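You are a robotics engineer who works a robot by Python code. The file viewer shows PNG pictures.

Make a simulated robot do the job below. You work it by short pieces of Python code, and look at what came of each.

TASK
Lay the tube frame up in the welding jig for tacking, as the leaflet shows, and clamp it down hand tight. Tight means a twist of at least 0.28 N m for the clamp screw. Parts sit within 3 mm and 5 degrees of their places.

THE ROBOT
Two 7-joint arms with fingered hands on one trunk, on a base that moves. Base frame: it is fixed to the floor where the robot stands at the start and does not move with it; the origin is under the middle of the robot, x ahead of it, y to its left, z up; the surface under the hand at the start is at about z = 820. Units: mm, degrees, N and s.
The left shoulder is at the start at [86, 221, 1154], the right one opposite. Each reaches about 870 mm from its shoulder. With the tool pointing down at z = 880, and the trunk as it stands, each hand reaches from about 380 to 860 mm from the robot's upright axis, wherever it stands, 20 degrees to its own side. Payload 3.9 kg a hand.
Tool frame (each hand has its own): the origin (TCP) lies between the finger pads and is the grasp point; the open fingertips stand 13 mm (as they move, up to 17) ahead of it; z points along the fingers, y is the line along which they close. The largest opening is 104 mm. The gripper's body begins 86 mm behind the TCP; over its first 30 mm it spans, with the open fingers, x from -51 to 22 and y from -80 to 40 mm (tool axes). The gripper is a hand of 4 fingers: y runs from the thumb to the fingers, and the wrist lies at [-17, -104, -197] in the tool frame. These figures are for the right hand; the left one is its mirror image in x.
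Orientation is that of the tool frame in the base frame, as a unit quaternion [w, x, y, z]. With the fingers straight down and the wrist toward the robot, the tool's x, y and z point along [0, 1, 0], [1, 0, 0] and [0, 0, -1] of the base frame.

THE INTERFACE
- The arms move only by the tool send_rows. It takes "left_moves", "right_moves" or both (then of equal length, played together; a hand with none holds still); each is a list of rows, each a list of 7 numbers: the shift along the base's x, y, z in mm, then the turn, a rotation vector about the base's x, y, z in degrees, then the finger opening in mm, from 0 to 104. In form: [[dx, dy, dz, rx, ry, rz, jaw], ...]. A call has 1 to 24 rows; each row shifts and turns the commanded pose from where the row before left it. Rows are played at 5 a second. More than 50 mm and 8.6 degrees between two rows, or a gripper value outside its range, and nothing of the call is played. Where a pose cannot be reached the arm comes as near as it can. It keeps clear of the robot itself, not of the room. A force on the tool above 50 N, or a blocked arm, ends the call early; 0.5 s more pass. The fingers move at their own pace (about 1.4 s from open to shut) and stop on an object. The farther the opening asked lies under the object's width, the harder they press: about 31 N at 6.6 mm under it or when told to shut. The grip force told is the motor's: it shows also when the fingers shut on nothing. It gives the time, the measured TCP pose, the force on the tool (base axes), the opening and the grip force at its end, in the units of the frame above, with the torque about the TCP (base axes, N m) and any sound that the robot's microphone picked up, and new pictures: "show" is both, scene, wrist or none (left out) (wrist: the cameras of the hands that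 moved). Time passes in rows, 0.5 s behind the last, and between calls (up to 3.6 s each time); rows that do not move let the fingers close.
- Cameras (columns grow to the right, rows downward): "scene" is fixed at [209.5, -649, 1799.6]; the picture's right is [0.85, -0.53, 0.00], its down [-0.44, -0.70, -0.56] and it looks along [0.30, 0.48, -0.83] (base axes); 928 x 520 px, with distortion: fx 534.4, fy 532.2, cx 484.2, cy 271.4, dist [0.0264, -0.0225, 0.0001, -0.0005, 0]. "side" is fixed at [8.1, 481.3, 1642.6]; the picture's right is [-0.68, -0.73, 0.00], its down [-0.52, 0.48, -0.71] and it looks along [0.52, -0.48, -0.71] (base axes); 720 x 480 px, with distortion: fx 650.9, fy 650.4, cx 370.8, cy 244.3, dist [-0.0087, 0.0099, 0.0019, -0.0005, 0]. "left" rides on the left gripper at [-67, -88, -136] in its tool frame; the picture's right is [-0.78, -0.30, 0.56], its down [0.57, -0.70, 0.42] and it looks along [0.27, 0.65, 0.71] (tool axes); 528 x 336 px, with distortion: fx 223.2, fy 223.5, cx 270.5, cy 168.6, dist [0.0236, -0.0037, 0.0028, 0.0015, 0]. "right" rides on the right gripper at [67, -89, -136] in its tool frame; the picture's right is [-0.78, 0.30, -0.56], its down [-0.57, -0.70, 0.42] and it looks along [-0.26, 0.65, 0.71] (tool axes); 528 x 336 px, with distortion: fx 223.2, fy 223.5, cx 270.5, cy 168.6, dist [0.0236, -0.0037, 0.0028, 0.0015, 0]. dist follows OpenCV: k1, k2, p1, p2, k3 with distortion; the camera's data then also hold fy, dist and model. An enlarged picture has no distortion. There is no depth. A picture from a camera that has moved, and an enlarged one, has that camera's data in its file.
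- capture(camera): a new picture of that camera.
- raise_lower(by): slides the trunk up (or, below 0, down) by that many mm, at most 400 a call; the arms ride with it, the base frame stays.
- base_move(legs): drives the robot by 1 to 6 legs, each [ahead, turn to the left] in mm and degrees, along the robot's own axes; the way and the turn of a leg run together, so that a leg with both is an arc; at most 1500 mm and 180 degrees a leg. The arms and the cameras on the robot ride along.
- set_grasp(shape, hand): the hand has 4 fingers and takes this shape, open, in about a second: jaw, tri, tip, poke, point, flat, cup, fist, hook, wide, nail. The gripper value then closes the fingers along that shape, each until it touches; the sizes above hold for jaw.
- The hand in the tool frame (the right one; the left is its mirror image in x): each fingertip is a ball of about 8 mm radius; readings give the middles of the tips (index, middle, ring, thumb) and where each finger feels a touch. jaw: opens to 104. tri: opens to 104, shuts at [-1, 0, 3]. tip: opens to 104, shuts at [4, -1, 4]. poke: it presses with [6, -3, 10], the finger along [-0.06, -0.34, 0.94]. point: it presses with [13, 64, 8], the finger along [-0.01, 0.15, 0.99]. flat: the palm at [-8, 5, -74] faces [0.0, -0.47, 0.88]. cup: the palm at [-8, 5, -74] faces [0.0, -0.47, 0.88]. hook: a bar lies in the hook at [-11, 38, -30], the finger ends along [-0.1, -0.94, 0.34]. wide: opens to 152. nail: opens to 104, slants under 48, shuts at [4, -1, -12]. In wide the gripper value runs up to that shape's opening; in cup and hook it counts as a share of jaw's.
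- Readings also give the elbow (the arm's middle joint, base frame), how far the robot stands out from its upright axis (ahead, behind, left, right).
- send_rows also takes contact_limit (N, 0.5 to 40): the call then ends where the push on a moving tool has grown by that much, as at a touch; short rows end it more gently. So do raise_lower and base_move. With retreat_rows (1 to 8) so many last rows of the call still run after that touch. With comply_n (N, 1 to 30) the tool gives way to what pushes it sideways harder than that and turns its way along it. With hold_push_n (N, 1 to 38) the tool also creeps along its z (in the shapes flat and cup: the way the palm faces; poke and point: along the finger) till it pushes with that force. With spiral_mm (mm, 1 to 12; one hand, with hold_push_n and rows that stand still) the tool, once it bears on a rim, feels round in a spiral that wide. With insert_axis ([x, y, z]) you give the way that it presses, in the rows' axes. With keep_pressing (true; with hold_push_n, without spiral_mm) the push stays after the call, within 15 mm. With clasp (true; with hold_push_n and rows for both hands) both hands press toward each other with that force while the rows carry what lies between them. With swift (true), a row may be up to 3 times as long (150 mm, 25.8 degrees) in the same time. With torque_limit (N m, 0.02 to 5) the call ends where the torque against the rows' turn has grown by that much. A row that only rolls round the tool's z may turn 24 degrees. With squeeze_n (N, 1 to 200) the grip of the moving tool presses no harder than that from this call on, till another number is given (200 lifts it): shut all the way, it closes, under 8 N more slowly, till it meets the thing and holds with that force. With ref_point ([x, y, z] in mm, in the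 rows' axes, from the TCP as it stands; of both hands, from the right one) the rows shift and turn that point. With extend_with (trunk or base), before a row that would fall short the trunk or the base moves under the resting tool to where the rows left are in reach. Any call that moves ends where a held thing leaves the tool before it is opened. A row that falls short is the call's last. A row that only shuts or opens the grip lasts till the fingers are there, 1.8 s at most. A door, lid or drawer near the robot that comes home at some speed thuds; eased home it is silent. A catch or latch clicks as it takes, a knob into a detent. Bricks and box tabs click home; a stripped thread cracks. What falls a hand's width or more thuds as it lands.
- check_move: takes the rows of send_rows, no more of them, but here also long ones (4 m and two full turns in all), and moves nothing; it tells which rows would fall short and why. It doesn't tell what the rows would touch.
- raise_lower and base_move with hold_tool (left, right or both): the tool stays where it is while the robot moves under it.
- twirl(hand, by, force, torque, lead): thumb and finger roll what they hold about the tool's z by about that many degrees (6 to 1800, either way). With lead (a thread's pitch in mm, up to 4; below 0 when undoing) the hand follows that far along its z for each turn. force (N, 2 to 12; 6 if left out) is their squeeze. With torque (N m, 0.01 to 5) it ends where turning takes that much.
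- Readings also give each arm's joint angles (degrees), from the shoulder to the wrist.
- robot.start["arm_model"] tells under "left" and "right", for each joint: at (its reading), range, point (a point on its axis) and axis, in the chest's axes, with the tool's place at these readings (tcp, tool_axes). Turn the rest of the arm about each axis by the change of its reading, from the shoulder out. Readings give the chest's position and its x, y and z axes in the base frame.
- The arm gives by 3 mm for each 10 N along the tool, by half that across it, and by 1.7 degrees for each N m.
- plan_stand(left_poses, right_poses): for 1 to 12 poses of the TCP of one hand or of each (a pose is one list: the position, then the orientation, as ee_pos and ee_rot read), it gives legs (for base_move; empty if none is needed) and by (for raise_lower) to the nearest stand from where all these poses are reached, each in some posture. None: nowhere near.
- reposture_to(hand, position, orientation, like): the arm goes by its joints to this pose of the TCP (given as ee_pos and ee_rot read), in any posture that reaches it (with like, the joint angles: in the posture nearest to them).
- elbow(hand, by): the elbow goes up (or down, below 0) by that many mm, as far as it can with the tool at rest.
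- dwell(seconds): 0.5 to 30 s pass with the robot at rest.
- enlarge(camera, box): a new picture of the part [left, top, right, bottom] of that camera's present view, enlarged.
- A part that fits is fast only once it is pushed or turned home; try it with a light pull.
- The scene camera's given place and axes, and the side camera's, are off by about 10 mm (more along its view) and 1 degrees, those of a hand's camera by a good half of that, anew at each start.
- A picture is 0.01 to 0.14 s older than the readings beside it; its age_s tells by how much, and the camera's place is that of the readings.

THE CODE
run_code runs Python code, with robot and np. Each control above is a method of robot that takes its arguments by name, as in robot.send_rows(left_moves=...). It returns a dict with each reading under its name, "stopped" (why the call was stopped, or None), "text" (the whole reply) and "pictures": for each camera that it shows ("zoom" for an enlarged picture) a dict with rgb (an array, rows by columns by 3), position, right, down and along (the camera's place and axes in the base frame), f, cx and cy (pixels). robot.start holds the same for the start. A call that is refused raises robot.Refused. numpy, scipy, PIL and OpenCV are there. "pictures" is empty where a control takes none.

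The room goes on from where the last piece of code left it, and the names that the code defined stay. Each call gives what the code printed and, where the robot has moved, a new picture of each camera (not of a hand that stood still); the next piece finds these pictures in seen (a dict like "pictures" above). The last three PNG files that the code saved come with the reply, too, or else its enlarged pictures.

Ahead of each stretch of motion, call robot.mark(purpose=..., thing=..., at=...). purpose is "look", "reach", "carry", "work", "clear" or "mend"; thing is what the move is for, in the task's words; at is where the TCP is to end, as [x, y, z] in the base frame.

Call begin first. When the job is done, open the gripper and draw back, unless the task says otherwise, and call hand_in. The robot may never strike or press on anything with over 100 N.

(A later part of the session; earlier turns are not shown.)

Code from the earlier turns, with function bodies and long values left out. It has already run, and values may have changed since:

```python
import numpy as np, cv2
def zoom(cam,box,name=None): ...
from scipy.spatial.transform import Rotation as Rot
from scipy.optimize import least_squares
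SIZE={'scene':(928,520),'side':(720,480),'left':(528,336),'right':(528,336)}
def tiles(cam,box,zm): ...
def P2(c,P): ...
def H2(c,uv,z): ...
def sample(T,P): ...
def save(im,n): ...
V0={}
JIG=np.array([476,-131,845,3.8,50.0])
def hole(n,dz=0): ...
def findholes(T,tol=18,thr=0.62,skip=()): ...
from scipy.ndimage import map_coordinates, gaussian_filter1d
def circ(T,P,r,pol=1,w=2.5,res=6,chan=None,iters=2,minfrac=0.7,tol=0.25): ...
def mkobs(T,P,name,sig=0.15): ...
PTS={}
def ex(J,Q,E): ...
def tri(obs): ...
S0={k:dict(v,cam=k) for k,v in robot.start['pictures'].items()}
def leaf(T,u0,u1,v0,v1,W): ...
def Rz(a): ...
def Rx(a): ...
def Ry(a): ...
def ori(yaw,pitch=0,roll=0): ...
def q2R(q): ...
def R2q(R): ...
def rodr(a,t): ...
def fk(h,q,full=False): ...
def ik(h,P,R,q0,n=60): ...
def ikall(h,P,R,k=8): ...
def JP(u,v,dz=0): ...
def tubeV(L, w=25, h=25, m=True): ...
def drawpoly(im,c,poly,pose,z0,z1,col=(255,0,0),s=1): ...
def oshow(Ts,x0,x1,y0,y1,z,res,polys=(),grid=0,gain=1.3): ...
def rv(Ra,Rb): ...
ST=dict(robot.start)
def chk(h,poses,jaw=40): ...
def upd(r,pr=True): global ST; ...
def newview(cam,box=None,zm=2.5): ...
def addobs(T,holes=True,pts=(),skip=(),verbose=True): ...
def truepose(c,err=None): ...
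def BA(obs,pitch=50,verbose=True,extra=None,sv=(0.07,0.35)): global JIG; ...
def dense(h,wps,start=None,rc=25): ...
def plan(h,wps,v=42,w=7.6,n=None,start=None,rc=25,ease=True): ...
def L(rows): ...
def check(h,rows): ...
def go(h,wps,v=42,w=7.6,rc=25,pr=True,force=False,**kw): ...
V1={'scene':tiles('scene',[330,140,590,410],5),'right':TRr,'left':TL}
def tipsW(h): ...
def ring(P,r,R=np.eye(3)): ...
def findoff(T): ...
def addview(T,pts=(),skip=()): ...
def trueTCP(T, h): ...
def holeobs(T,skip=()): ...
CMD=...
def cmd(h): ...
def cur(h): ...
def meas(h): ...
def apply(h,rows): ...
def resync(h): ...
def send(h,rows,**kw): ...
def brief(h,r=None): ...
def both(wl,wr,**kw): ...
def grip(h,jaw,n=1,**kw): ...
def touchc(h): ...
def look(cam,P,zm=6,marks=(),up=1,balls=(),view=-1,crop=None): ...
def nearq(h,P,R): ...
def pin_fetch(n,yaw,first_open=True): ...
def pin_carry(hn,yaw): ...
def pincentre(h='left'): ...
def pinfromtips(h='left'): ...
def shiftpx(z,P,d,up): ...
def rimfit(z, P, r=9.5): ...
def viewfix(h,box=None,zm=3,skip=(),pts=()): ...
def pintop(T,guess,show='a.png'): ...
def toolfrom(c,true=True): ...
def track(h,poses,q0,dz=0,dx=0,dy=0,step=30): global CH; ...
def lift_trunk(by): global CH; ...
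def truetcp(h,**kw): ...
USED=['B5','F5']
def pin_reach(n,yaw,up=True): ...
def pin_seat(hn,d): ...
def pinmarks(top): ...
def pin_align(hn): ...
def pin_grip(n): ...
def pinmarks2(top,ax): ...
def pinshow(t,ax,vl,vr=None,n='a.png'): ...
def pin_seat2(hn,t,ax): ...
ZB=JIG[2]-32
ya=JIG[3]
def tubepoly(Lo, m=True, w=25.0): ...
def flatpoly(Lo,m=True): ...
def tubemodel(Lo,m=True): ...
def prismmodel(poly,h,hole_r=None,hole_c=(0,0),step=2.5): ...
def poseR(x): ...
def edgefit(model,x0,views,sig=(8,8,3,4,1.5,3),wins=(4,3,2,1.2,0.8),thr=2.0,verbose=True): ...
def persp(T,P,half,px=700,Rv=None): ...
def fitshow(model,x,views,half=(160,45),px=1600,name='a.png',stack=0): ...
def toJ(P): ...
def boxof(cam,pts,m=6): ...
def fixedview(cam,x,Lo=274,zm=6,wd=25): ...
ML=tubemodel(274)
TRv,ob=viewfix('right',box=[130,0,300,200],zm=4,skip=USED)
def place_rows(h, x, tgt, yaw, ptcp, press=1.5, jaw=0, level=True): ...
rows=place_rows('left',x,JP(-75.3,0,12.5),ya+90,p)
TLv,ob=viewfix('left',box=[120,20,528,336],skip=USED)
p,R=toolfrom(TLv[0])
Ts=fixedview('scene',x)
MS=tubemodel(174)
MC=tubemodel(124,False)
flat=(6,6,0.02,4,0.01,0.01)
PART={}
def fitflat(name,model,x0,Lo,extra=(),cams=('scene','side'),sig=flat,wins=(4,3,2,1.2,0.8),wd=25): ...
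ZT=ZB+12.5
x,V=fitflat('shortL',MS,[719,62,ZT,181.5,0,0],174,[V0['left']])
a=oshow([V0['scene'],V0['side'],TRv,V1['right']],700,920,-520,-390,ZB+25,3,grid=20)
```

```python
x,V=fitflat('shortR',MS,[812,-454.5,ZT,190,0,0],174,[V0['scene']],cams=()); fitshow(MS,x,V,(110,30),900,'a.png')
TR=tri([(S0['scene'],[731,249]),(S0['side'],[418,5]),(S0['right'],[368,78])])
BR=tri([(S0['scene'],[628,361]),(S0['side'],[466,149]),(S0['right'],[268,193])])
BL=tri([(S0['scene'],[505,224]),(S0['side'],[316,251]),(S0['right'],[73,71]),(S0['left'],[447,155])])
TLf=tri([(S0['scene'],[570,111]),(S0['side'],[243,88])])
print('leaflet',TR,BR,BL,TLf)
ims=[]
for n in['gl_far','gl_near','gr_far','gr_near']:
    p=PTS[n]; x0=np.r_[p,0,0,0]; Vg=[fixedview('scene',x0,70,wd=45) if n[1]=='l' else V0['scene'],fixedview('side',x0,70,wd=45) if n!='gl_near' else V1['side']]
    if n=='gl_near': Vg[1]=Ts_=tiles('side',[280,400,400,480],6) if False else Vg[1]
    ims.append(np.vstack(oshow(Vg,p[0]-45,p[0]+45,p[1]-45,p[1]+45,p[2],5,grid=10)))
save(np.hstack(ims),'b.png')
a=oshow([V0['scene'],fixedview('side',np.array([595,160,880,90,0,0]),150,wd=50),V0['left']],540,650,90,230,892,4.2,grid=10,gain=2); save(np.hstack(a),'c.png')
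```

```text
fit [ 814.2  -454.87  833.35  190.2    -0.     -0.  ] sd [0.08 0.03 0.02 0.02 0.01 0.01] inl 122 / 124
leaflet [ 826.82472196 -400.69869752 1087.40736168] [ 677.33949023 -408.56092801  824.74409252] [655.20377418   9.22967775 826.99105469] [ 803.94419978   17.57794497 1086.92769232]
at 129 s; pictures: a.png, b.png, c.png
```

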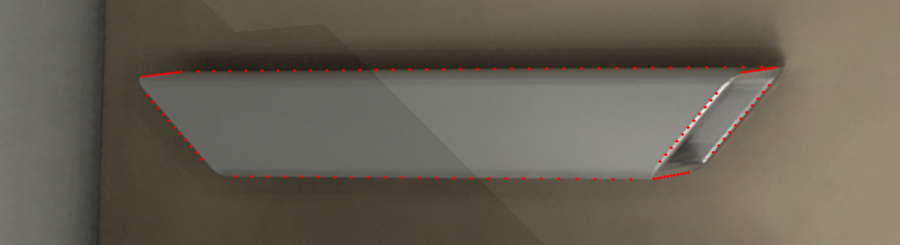

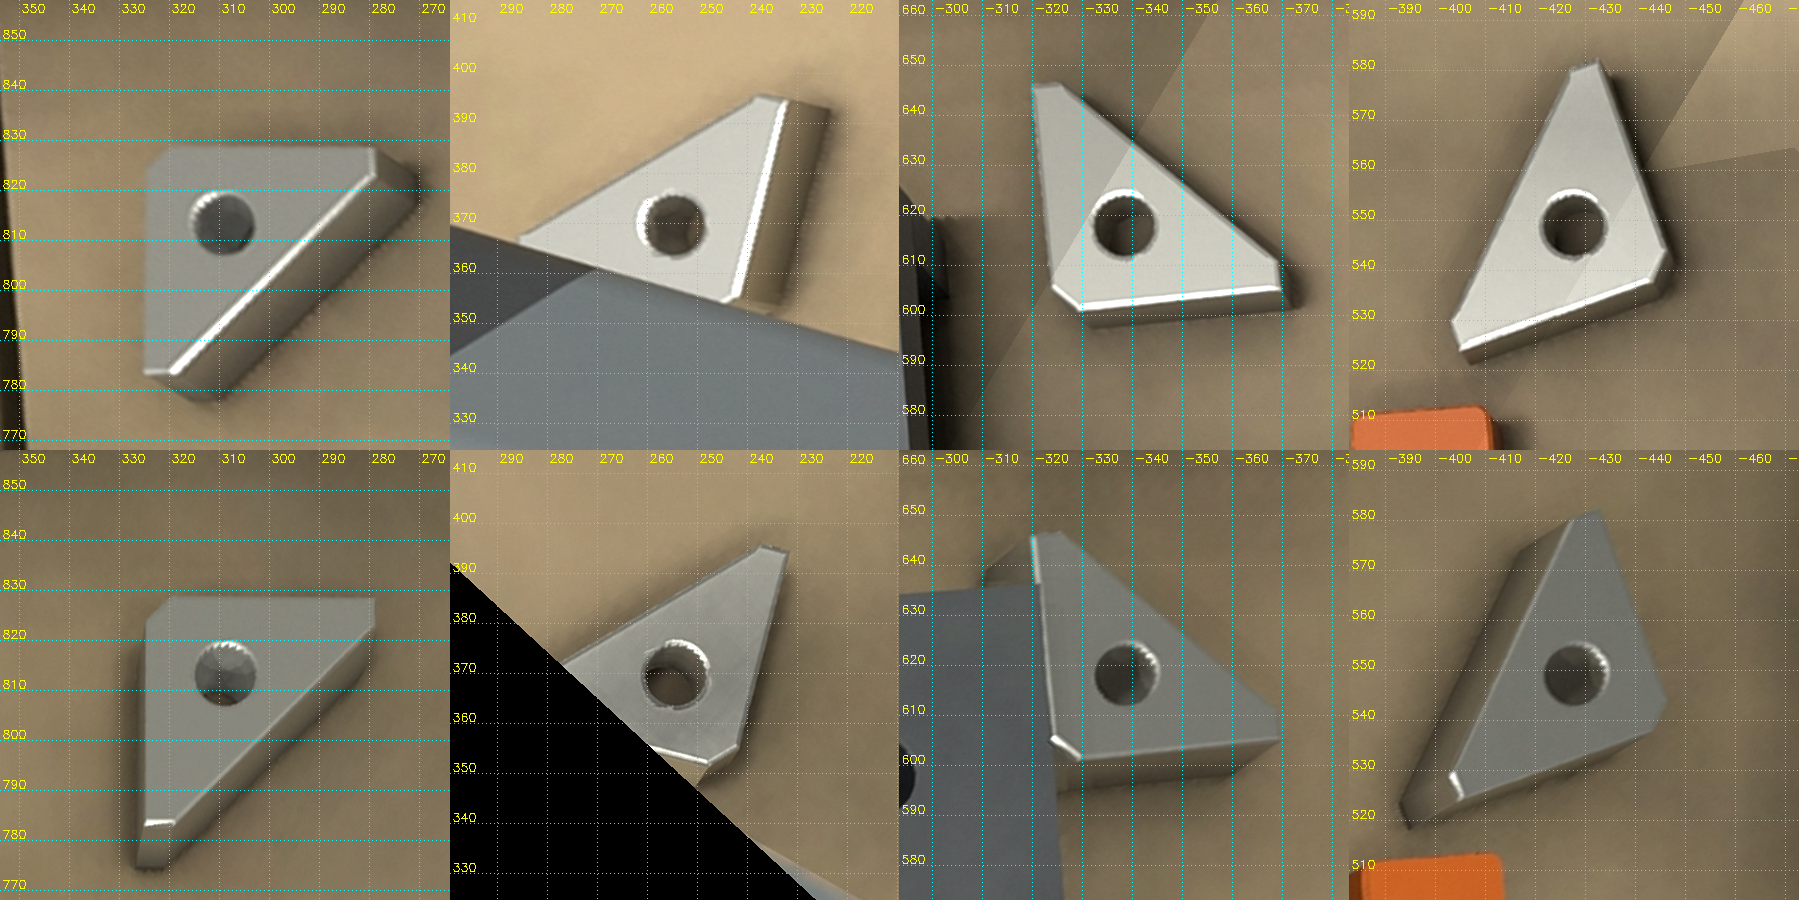

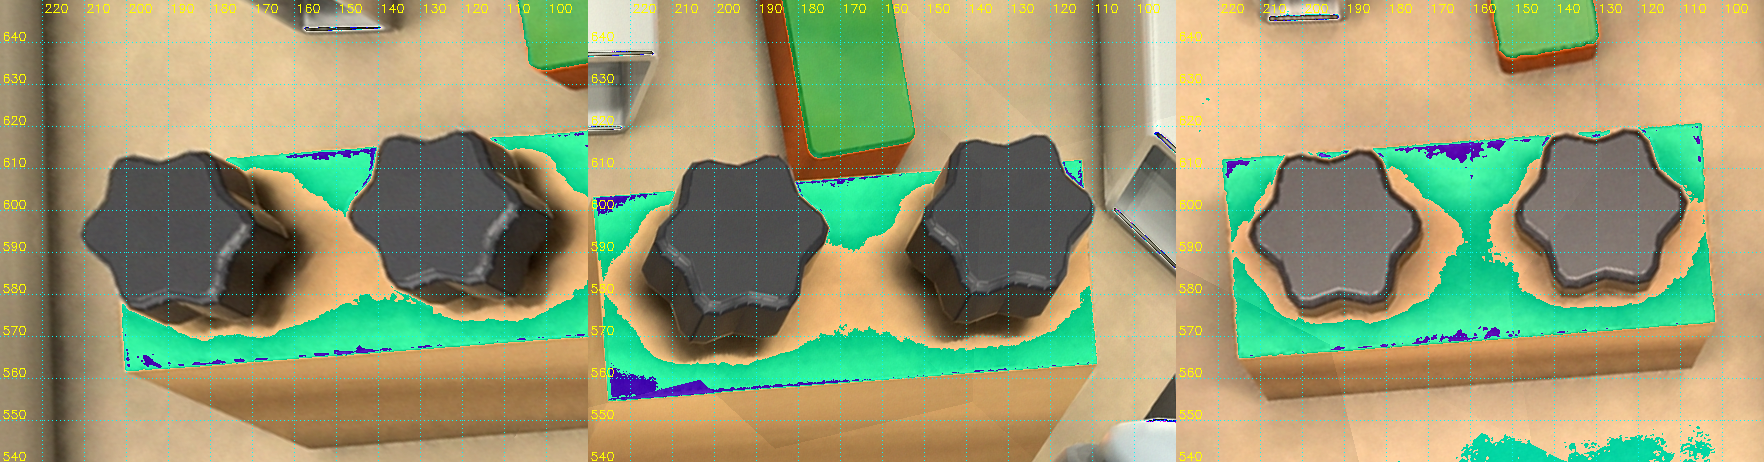

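```python
z=zoom('right',[0,0,200,200]); save(cv2.resize(np.uint8(255*(z['rgb']/255.)**0.5),None,fx=2,fy=2),'a.png')
z=zoom('scene',[0,0,460,520]); save(cv2.resize(np.uint8(255*(z['rgb']/255.)**0.6),None,fx=1.5,fy=1.5),'b.png')
def planeview(T,y,x0,x1,z0,z1,res=0.8):
    X,Zz=np.meshgrid(x0+np.arange(int((x1-x0)*res))/res,z1-np.arange(int((z1-z0)*res))/res)
    im=sample(T,np.dstack([X,np.full_like(X,y),Zz])); im=np.uint8(255*(im/255.)**0.6)
    for x in np.arange(np.ceil(x0/100)*100,x1,100): c=int((x-x0)*res); im[::4,c]=(0,255,255); cv2.putText(im,'%d'%x,(c+2,12),0,0.4,(255,255,0),1)
    for zz in np.arange(np.ceil(z0/100)*100,z1,100): c=min(int((z1-zz)*res),im.shape[0]-1); im[c,::4]=(0,255,255); cv2.putText(im,'%d'%zz,(2,c-2),0,0.4,(255,255,0),1)
    return im
cs=dict(robot.capture(camera='scene')['pictures']['scene'],cam='scene')
save(np.hstack([planeview([S0['scene']],-110,-300,400,100,1500),planeview([cs],-110,-300,400,100,1500)]),'c.png')
P_R3=np.array([786.6,-459.9,838])
print(robot.plan_stand(right_poses=[[*P_R3,*R2q(ori(100.2))]])['text'])
print(robot.plan_stand(right_poses=[[*P_R3,*R2q(ori(100.2))],[*JP(-28,-125,17),*R2q(ori(94.4))],[*JP(75,0,17),*R2q(ori(4.4))]],left_poses=[[692,61,838,*R2q(ori(-88))],[*JP(28,125,17),*R2q(ori(94.4))]])['text'])
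```

```text
legs: [[0.0, -26.6], [335.4, 0.0], [0.0, 26.6]]
by: -100.0
legs: [[0.0, -45.0], [424.3, 0.0], [0.0, 45.0]]
by: 0.0
at 129 s; pictures: scene, side, a.png, b.png, c.png
```

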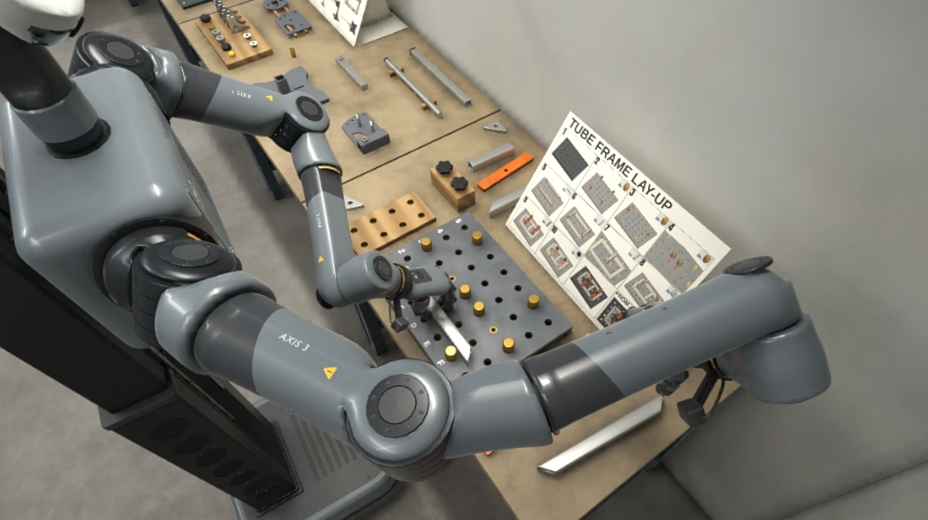

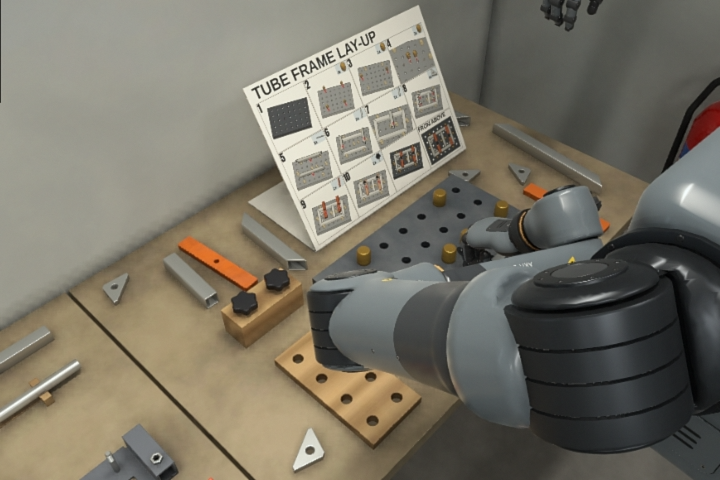

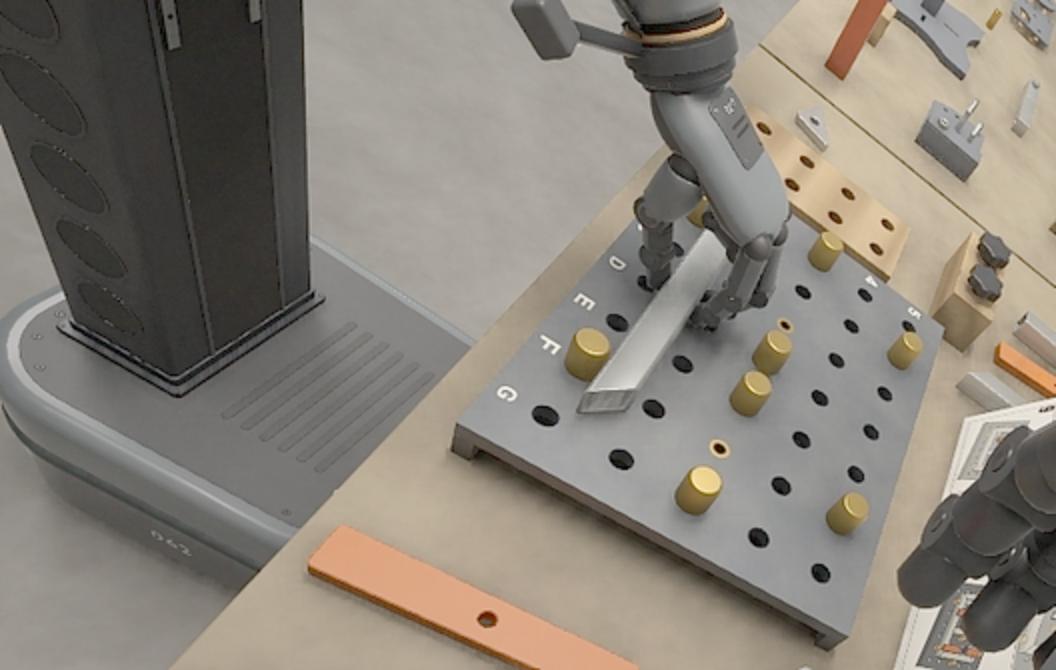

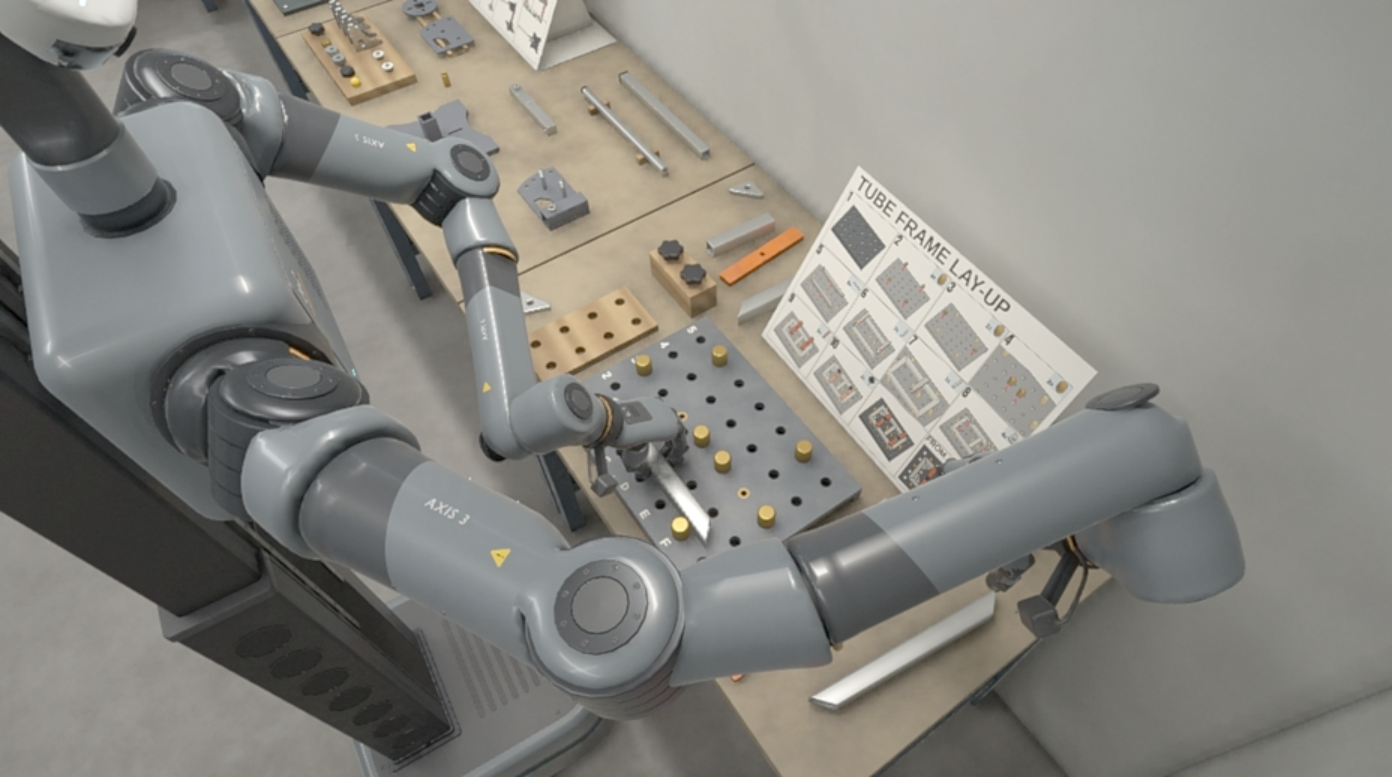

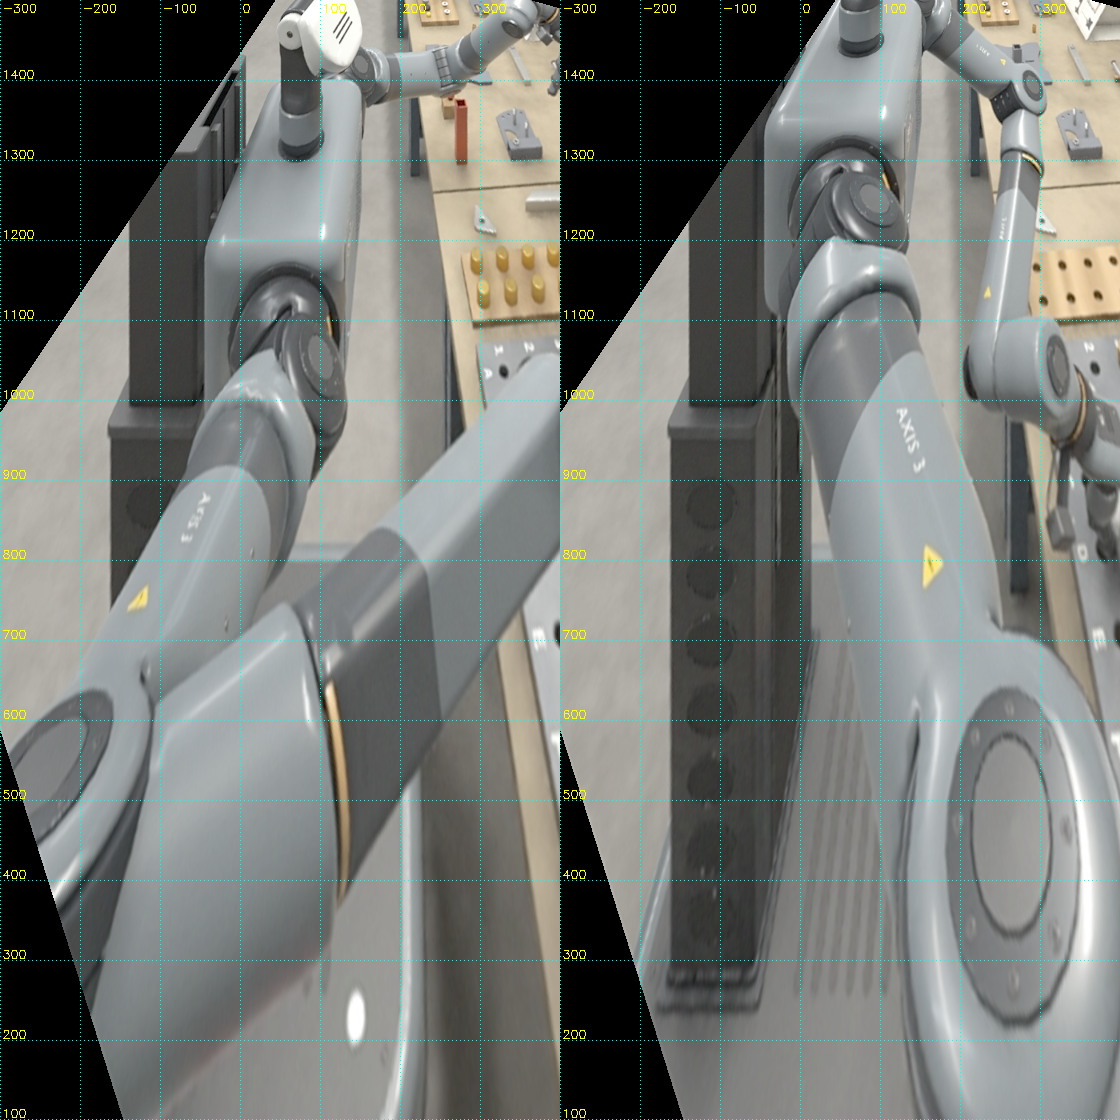

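```python
print('left leg foot',H2(S0['scene'],[[378,354],[386,350]],0),'other',H2(S0['scene'],[[276,200],[284,197]],0))
p,R=cmd('left')
robot.mark(purpose='clear',thing='long tube',at=[445,115,1080])
send('left',[[0,0,0,0,0,0,42]])
seq=[(p+[0,0,60],R),([445,115,1080],ori(-88))]
print(track('left',[(p,R)]+seq,ST['left_joint angles'],150))
go('left',[(p+[0,0,70],R,42),([445,115,1080],ori(-88),42)],v=42,w=8,rc=35)
x=np.r_[JP(-75.3,-0.7,12.5),ya+90,0,0]
x,V=fitflat('near',ML,x,274); print(toJ(x),x[3]-ya-90)
```

```text
left leg foot [[308.25478644 284.58942663   0.        ]
 [340.27236607 284.23658304   0.        ]] other [[ 235.08230733 1206.30040762    0.        ]
 [ 271.47911919 1205.47395942    0.        ]]
['[ 54  12 -97 100  15 -92 114] e0 m23 w99 elb[ 316  216 1128]', '[  74   15 -100  110   32  -92  125] e0 m23 w20 elb[ 364  204 1216]', '[ 83  85 -84 130 118 -44 -38] e0 m14 w5 elb[ 227  466 1377]']
left t134.0 [ 443.3  114.8 1080.3] m-c [-1.7 -0.2  0.3] [-0.2  0.5  0.3] ypr [-87.7  -0.2  -0.5] F [0.0, 0.0, 0.5] T [0.0, 0.01, 0.03] gap 41.8 gf 0.0 q [ 82  85 -83 130 118 -45 -37] elb [ 228  468 1372] | stop: None
fit [ 394.68 -131.61  865.35   94.65    0.      0.  ] sd [0.03 0.07 0.02 0.02 0.01 0.01] inl 150 / 206
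[-75.83081113  -0.73580358  12.50181356] 0.27148967838942895
at 134 s; pictures: scene, left, side, 612_zoom.png, 613_zoom.png, 614_zoom.png
```

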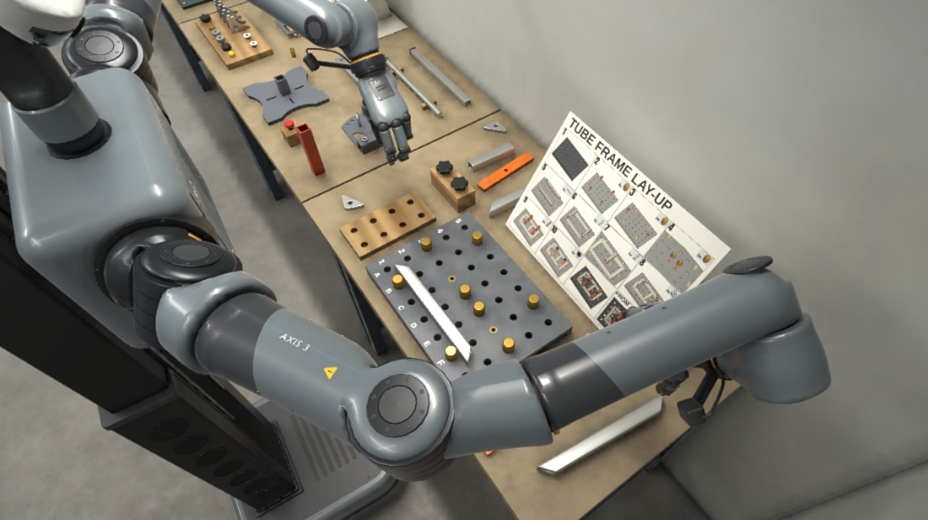

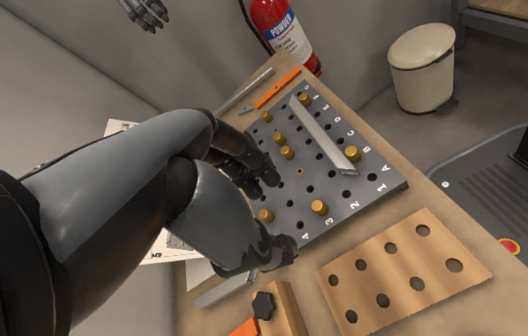

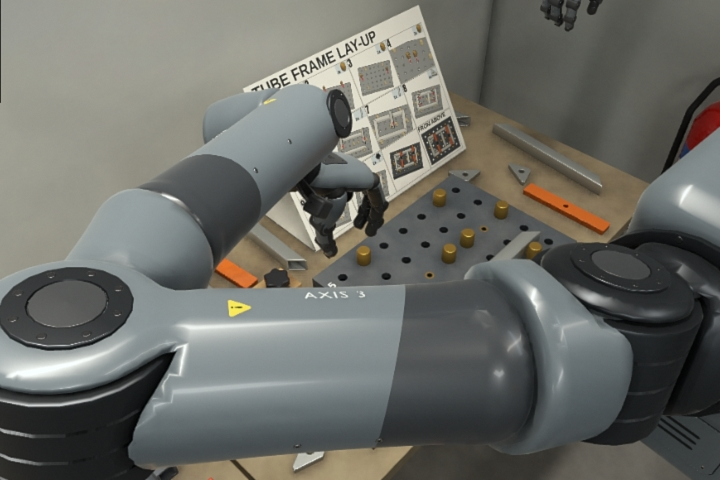

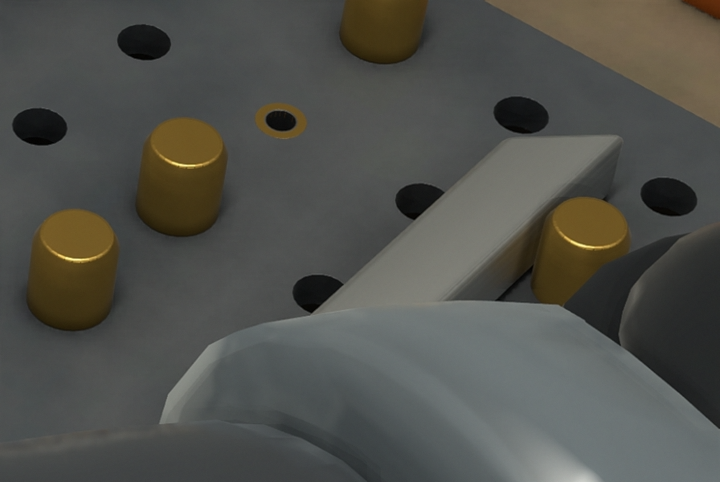

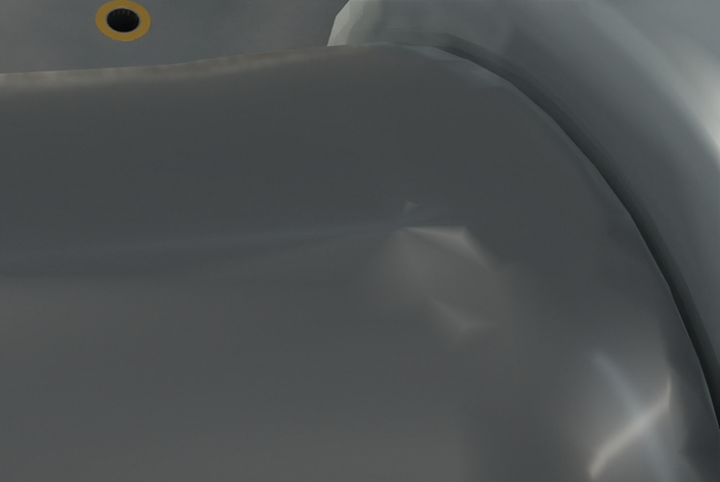

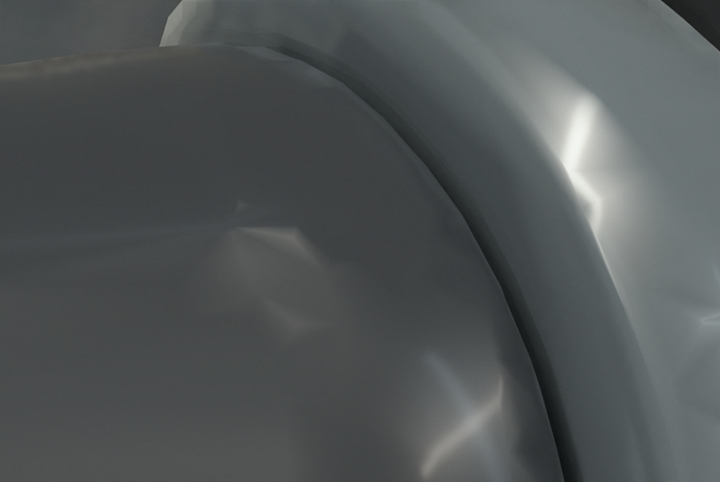

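```python
xp=PART['longR']; Rn=ori(xp[3]+90); g=np.r_[xp[:2],838.5]-Rn@[-3,0,0]
robot.mark(purpose='reach',thing='long tube',at=g.tolist())
lift_trunk(-105)
go('right',[([g[0],g[1],900],Rn,48),(g,Rn,46)],rc=20)
TRv,ob=viewfix('right',box=[100,0,460,336],zm=3,skip=USED); p,R=toolfrom(TRv[0]); print(p,p-CMD['right'][0])
x=edgefit(ML,xp,[TRv,fixedview('scene',xp),fixedview('side',xp)],flat); print(R.T@(x[:3]-p)); fitshow(ML,x,[TRv],(170,50),1200)
```

```text
None [-0.1, -0.7, 1190.5]
left t135.8 [442.9 115.  974.9] m-c [-2.1 -0.  -0.1] [-0.   0.5  0.4] ypr [-87.6   0.   -0.5] F [-0.6, -0.2, 0.3] T [0.0, 0.02, -0.01] gap 41.8 gf 0.1 q [ 82  85 -83 130 118 -45 -37] elb [ 228  466 1267] | stop: None
right t135.8 [ 543.  -496.7 1032.2] m-c [-2.   0.3  2.2] [-0.1 -0.1 -0.4] ypr [87.6  0.1 -0.1] F [0.2, 0.8, 0.0] T [0.01, -0.01, -0.02] gap 61.1 gf 0.1 q [ 62  81 -51  58 127 -99 -91] elb [ 228 -473 1220] | stop: None
right t137.4 [ 540.2 -504.3  836.5] m-c [-0.3 -0.1 -2. ] [ 0.   0.  -0.1] ypr [87.6  0.   0. ] F [0.6, 0.1, 0.0] T [-0.02, 0.02, 0.01] gap 45.0 gf 0.0 q [  50   65  -53   42  122  -88 -107] elb [ 258 -448 1138] | stop: None
view 8 holes; TCP corr [ 1.5  0.4 -0.7] rms 0.03
[ 540.86288605 -503.75714699  835.65018639] [ 0.39688605  0.39685301 -2.84981361]
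fit [ 5.4323e+02 -5.0423e+02  8.3326e+02 -2.3800e+00 -1.0000e-02  1.0000e-02] sd [0.05 0.03 0.02 0.02 0.01 0.01] inl 246 / 291
[-2.39285903 -0.3840525   2.3879879 ]
at 137 s; pictures: scene, right, left, side, a.png
```

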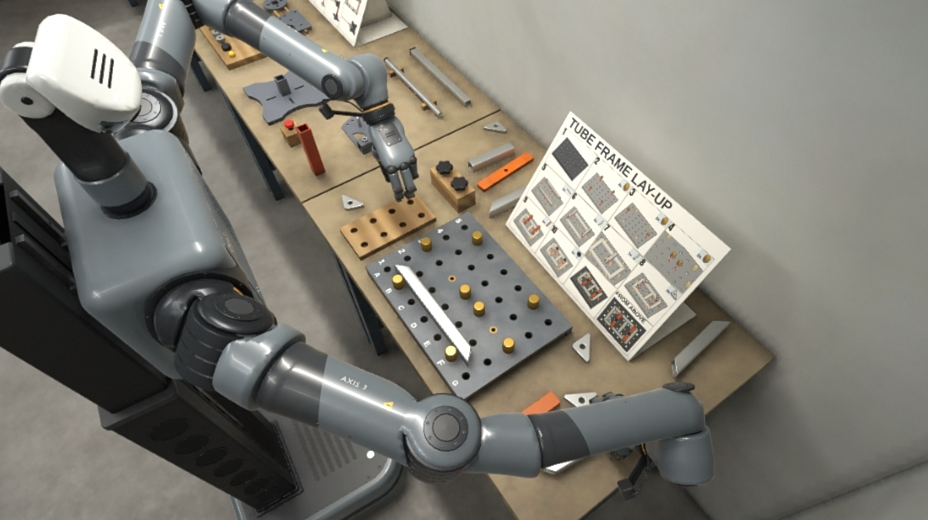

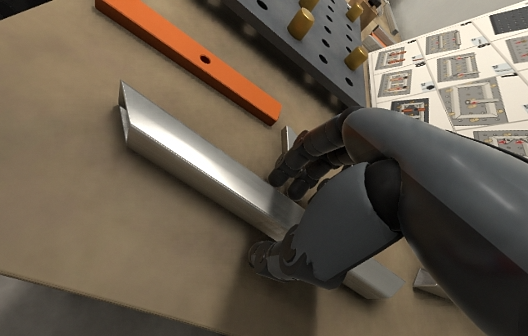

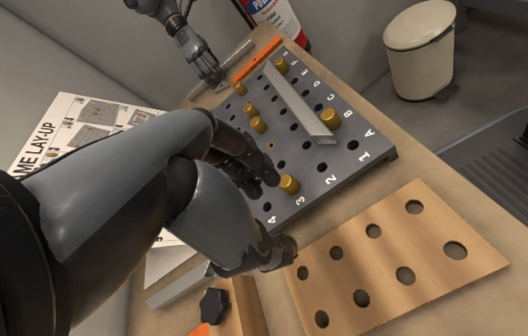

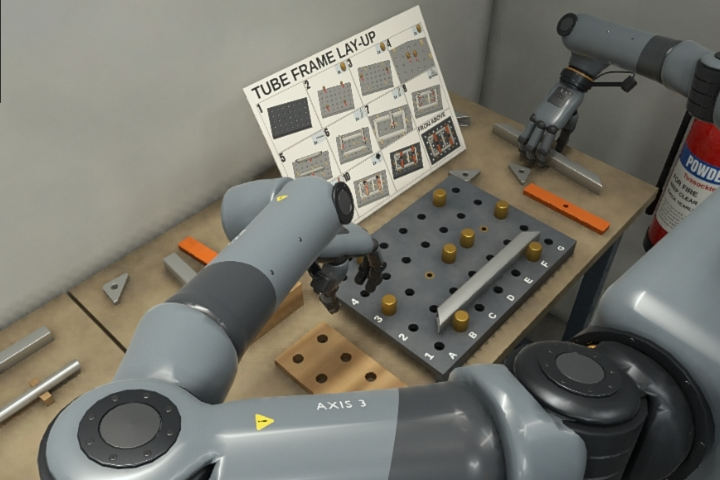

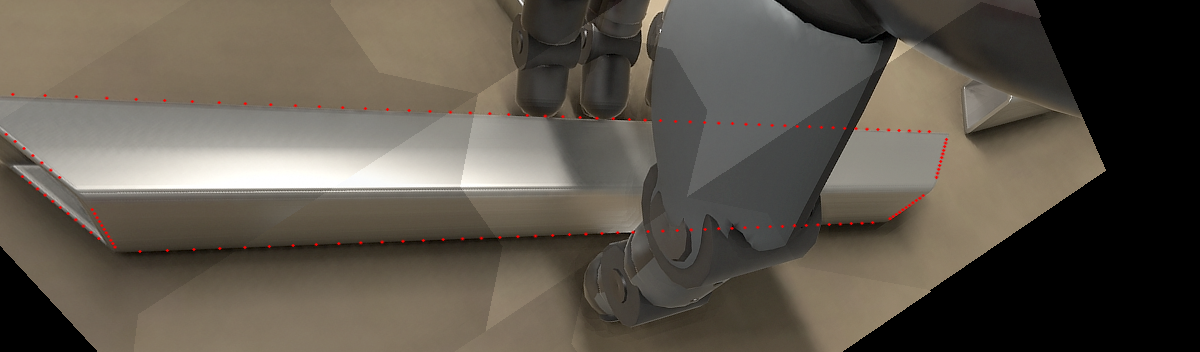

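```python
grip('right',0,n=2,squeeze_n=28); print(ST['right_touch'],ST['right_fingertips'])
p0,R=cmd('right'); Rn=ori(ya); inT=np.array([-2.4,0,0])
tgt=JP(75.4-6,0)-Rn@inT; tgt[2]=838.5+32+7
robot.mark(purpose='carry',thing='long tube to the far side of the jig',at=[tgt[0]+6,tgt[1],870])
go('right',[([p0[0],p0[1],930],R,0),([tgt[0]-4,tgt[1],930],Rn,0),(tgt,Rn,0)],v=36,w=6.5,rc=28)
print(ST['right_touch'],ST['right_fingertips'])
TRv,ob=viewfix('right',box=[0,20,420,336],skip=USED); TLv,ob=viewfix('left',box=[230,40,400,220],zm=4,skip=USED)
p,R=toolfrom(TRv[0]); print('tcp',p,p-CMD['right'][0])
x=np.r_[p+R@[-2.4,0,3],ya-90,0,0]; Ts=fixedview('scene',x); Td=fixedview('side',x)
x=edgefit(ML,x,[TRv,Ts,Td,TLv]); print(toJ(x),x[3]-ya+90, R.T@(x[:3]-p))
fitshow(ML,x,[TRv,Ts,Td],(160,35),1400)
```

```text
right t139.1 [ 538.8 -503.7  836.1] m-c [-1.7  0.5 -2.4] [ 0.   0.1 -0.4] ypr [87.3  0.   0.1] F [1.0, -1.1, -0.3] T [0.01, 0.02, -0.02] gap 17.4 gf 28.1 q [  50   65  -53   42  122  -88 -107] elb [ 258 -449 1140] | stop: None
[[7.7, 12.4, 4.3], [-10.2, 12.6, 3.3], [-31.6, 12.4, 0.0], [0.0, -12.8, 3.1]] [[7.3, 17.1, 4.2], [-10.9, 18.5, 2.7], [-30.8, 17.2, 0.4], [0.0, -17.3, 2.4]]
right t143.2 [ 539.1 -117.9  876.8] m-c [-0.2 -0.5 -0.7] [ 0.1  0.2 -0.6] ypr [3.8 0.2 0.1] F [0.8, -0.1, -2.8] T [-0.01, 0.02, 0.0] gap 17.3 gf 28.5 q [ 48  62 -71 124  28 -68  79] elb [ 257 -441 1117] | stop: None
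[[8.3, 12.3, 4.8], [-11.5, 11.7, 3.3], [-30.8, 11.3, -0.2], [-0.5, -13.1, 3.3]] [[7.3, 17.1, 4.2], [-11.4, 17.1, 2.7], [-30.5, 17.4, 0.5], [0.0, -17.3, 2.4]]
view 3 holes; TCP corr [-0.5 -1.9 -1.1] rms 0.02
view 13 holes; TCP corr [0.4 0.3 0.2] rms 0.07
tcp [ 540.17283652 -117.96562942  876.33074643] [ 0.92283652 -0.58362942 -1.17025357]
fit [ 5.3853e+02 -1.2068e+02  8.7360e+02 -8.7130e+01 -5.5000e-01  3.6000e-01] sd [0.03 0.04 0.05 0.02 0.03 0.15] inl 315 / 366
[68.43955014 -0.82778063 20.75053795] -1.515178898107834 [-2.59941239 -1.81930516  2.7268257 ]
at 143 s; pictures: scene, right, side, a.png
```

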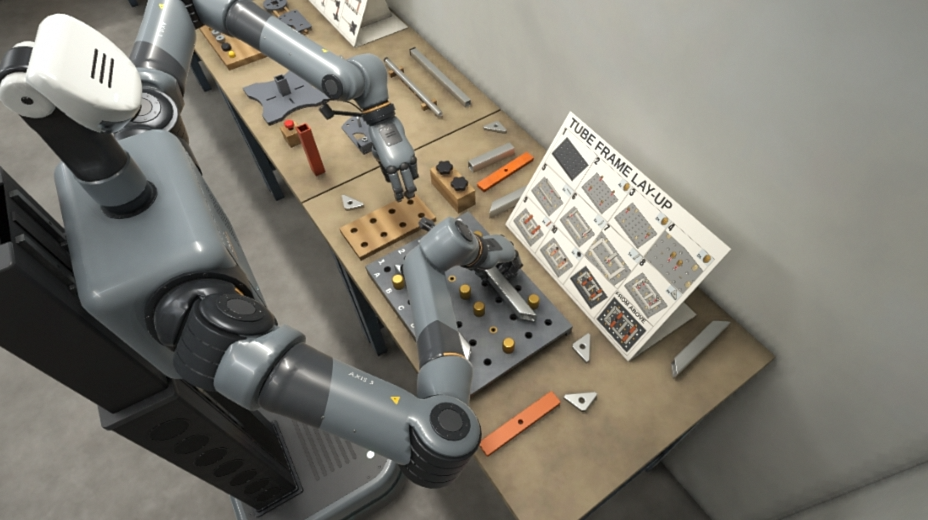

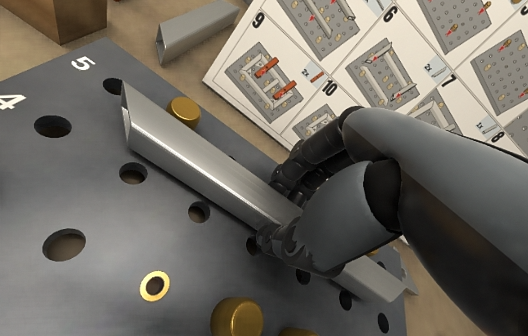

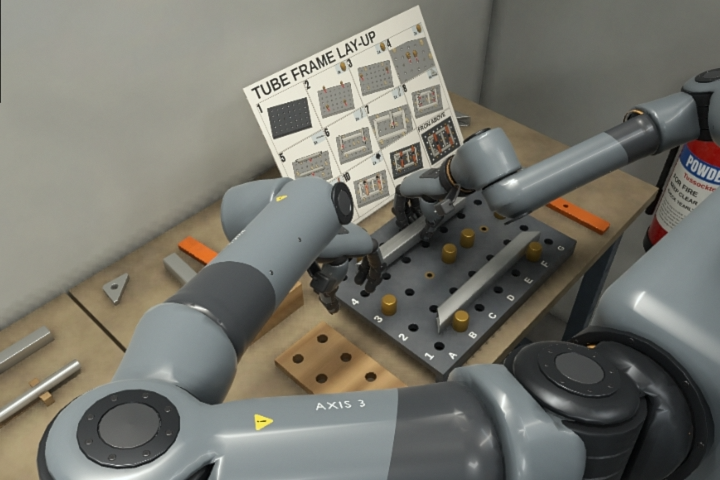

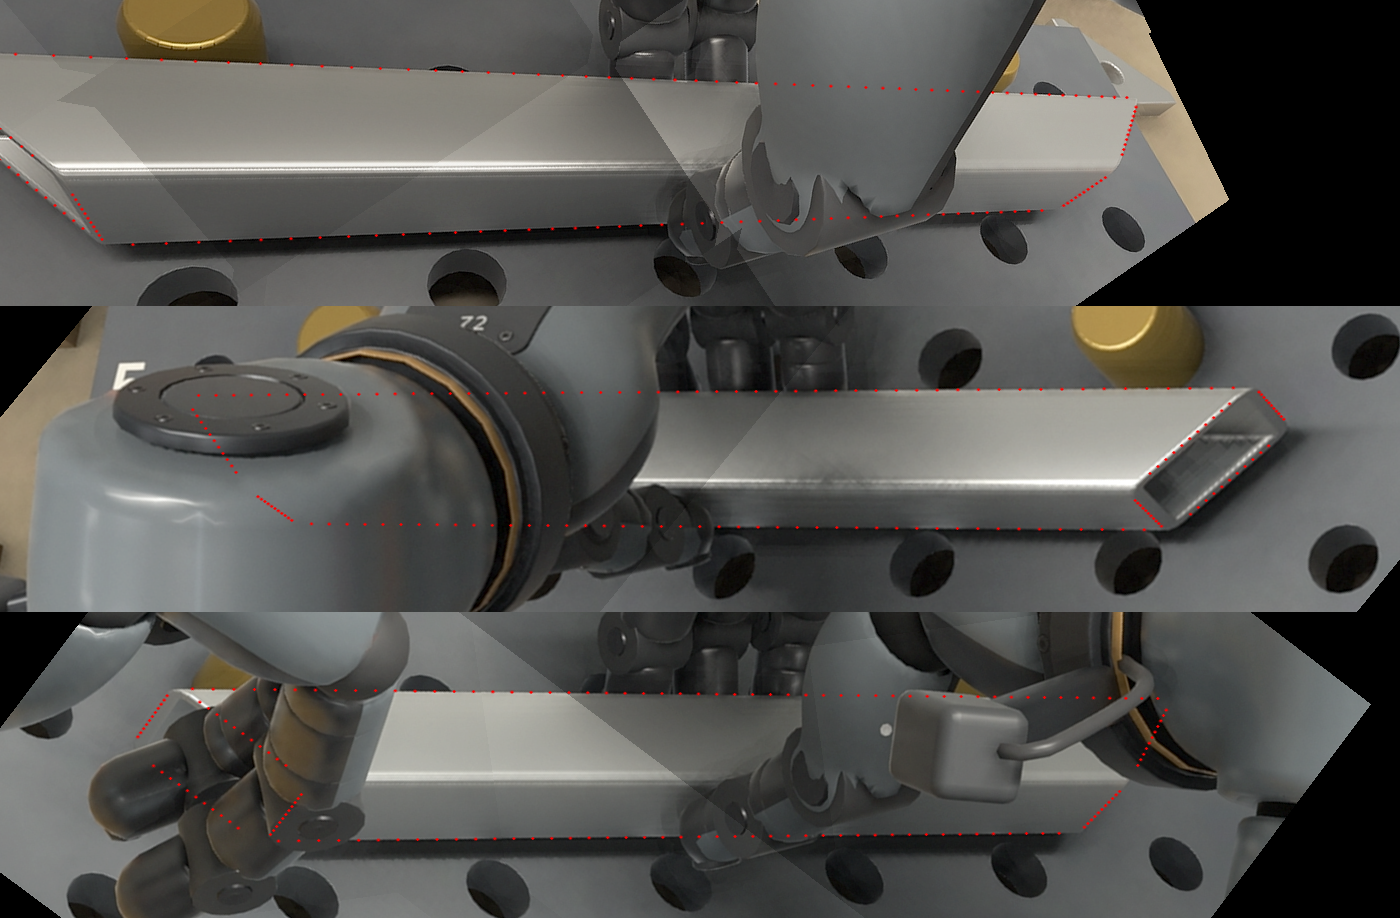

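```python
rows=place_rows('right',x,JP(75.3,-0.2,12.5),ya-90,p)
r=send('right',rows,contact_limit=10); brief('right')
TRv,ob=viewfix('right',box=[0,20,420,336],skip=USED); p,R=toolfrom(TRv[0])
x=np.r_[JP(75.3,0,12.5),ya-90,0,0]; Ts=fixedview('scene',x);Td=fixedview('side',x)
x=edgefit(ML,x,[TRv,Ts,Td]); print(toJ(x),x[3]-ya+90)
save(np.zeros((8,8,3),np.uint8),'a.png')
```

```text
corr [ 6.7  1.2 -8.2] [0.5 0.4 1.5]
right t144.6 [ 544.4 -115.9  869.6] m-c [-1.6  0.3  1.8] [ 0.1 -0.  -0.4] ypr [5.5 0.3 0.7] F [0.2, 0.9, -1.6] T [0.02, -0.04, 0.01] gap 17.7 gf 28.5 q [ 47  62 -71 122  28 -65  77] elb [ 259 -440 1114] | stop: None
view 3 holes; TCP corr [-0.1 -0.5 -0. ] rms 0.04
fit [ 5.4430e+02 -1.1966e+02  8.6549e+02 -8.5570e+01  2.0000e-02  1.4300e+00] sd [0.03 0.04 0.06 0.02 0.03 0.17] inl 293 / 356
[74.26929426 -0.2525606  12.6375376 ] 0.047392261105898115
at 145 s; pictures: scene, right, side, a.png
```

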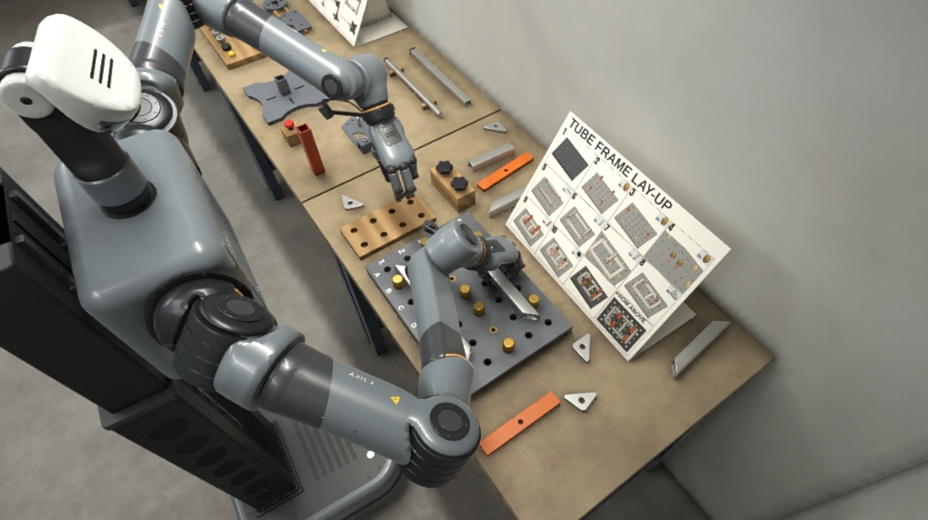

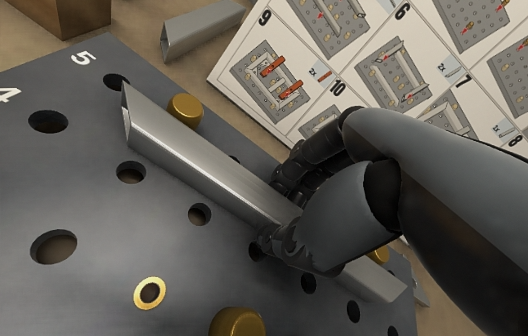

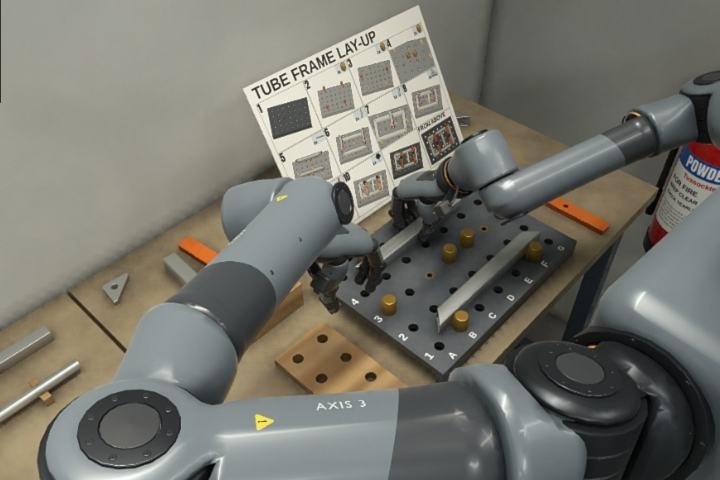

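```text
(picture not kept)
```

```python
r=send('right',[[1.7,0.1,-0.5,0,0,0,0]]); brief('right')
p,R=cmd('right')
robot.mark(purpose='clear',thing='long tube',at=[530,-490,950])
send('right',[[0,0,0,0,0,0,42]])
go('right',[(p+[0,0,75],R,42),([527,-490,950],ori(100.2),42)],v=45,w=8,rc=35)
x=np.r_[JP(75.3,0,12.5),ya-90,0,0]
x,V=fitflat('far',ML,x,274); print(toJ(x),x[3]-ya+90)
p,R=meas('left'); tp=tipsW('left')
a,za=look('scene',p+R@[0,20,-40],6,up=2,balls=tp,crop=450); b,zb=look('side',p+R@[0,20,-40],6,up=2,balls=tp,crop=450)
save(np.hstack([a,b]),'a.png'); KZ=(za,zb,p,R)
```

```text
right t145.1 [ 545.8 -116.   868.2] m-c [-1.9  0.1  0.9] [ 0.2 -0.1 -0.4] ypr [5.5 0.2 0.7] F [-1.3, 0.0, 0.7] T [0.0, -0.02, 0.05] gap 17.7 gf 28.3 q [ 47  61 -71 121  28 -65  77] elb [ 259 -440 1114] | stop: None
right t150.8 [ 525.2 -489.9  948.9] m-c [-1.8  0.1 -1.1] [ 0.2  0.  -0.3] ypr [99.9 -0.2 -0. ] F [-1.2, 0.1, -0.6] T [0.02, 0.0, 0.01] gap 40.9 gf 0.1 q [  55   77  -53   59  125  -98 -104] elb [ 235 -473 1190] | stop: None
fit [ 544.76 -119.99  865.35  -85.89    0.     -0.  ] sd [0.02 0.04 0.02 0.01 0.01 0.01] inl 246 / 278
[74.70264109 -0.61477438 12.50112521] -0.2706489744204532
at 151 s; pictures: scene, right, side, a.png
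```

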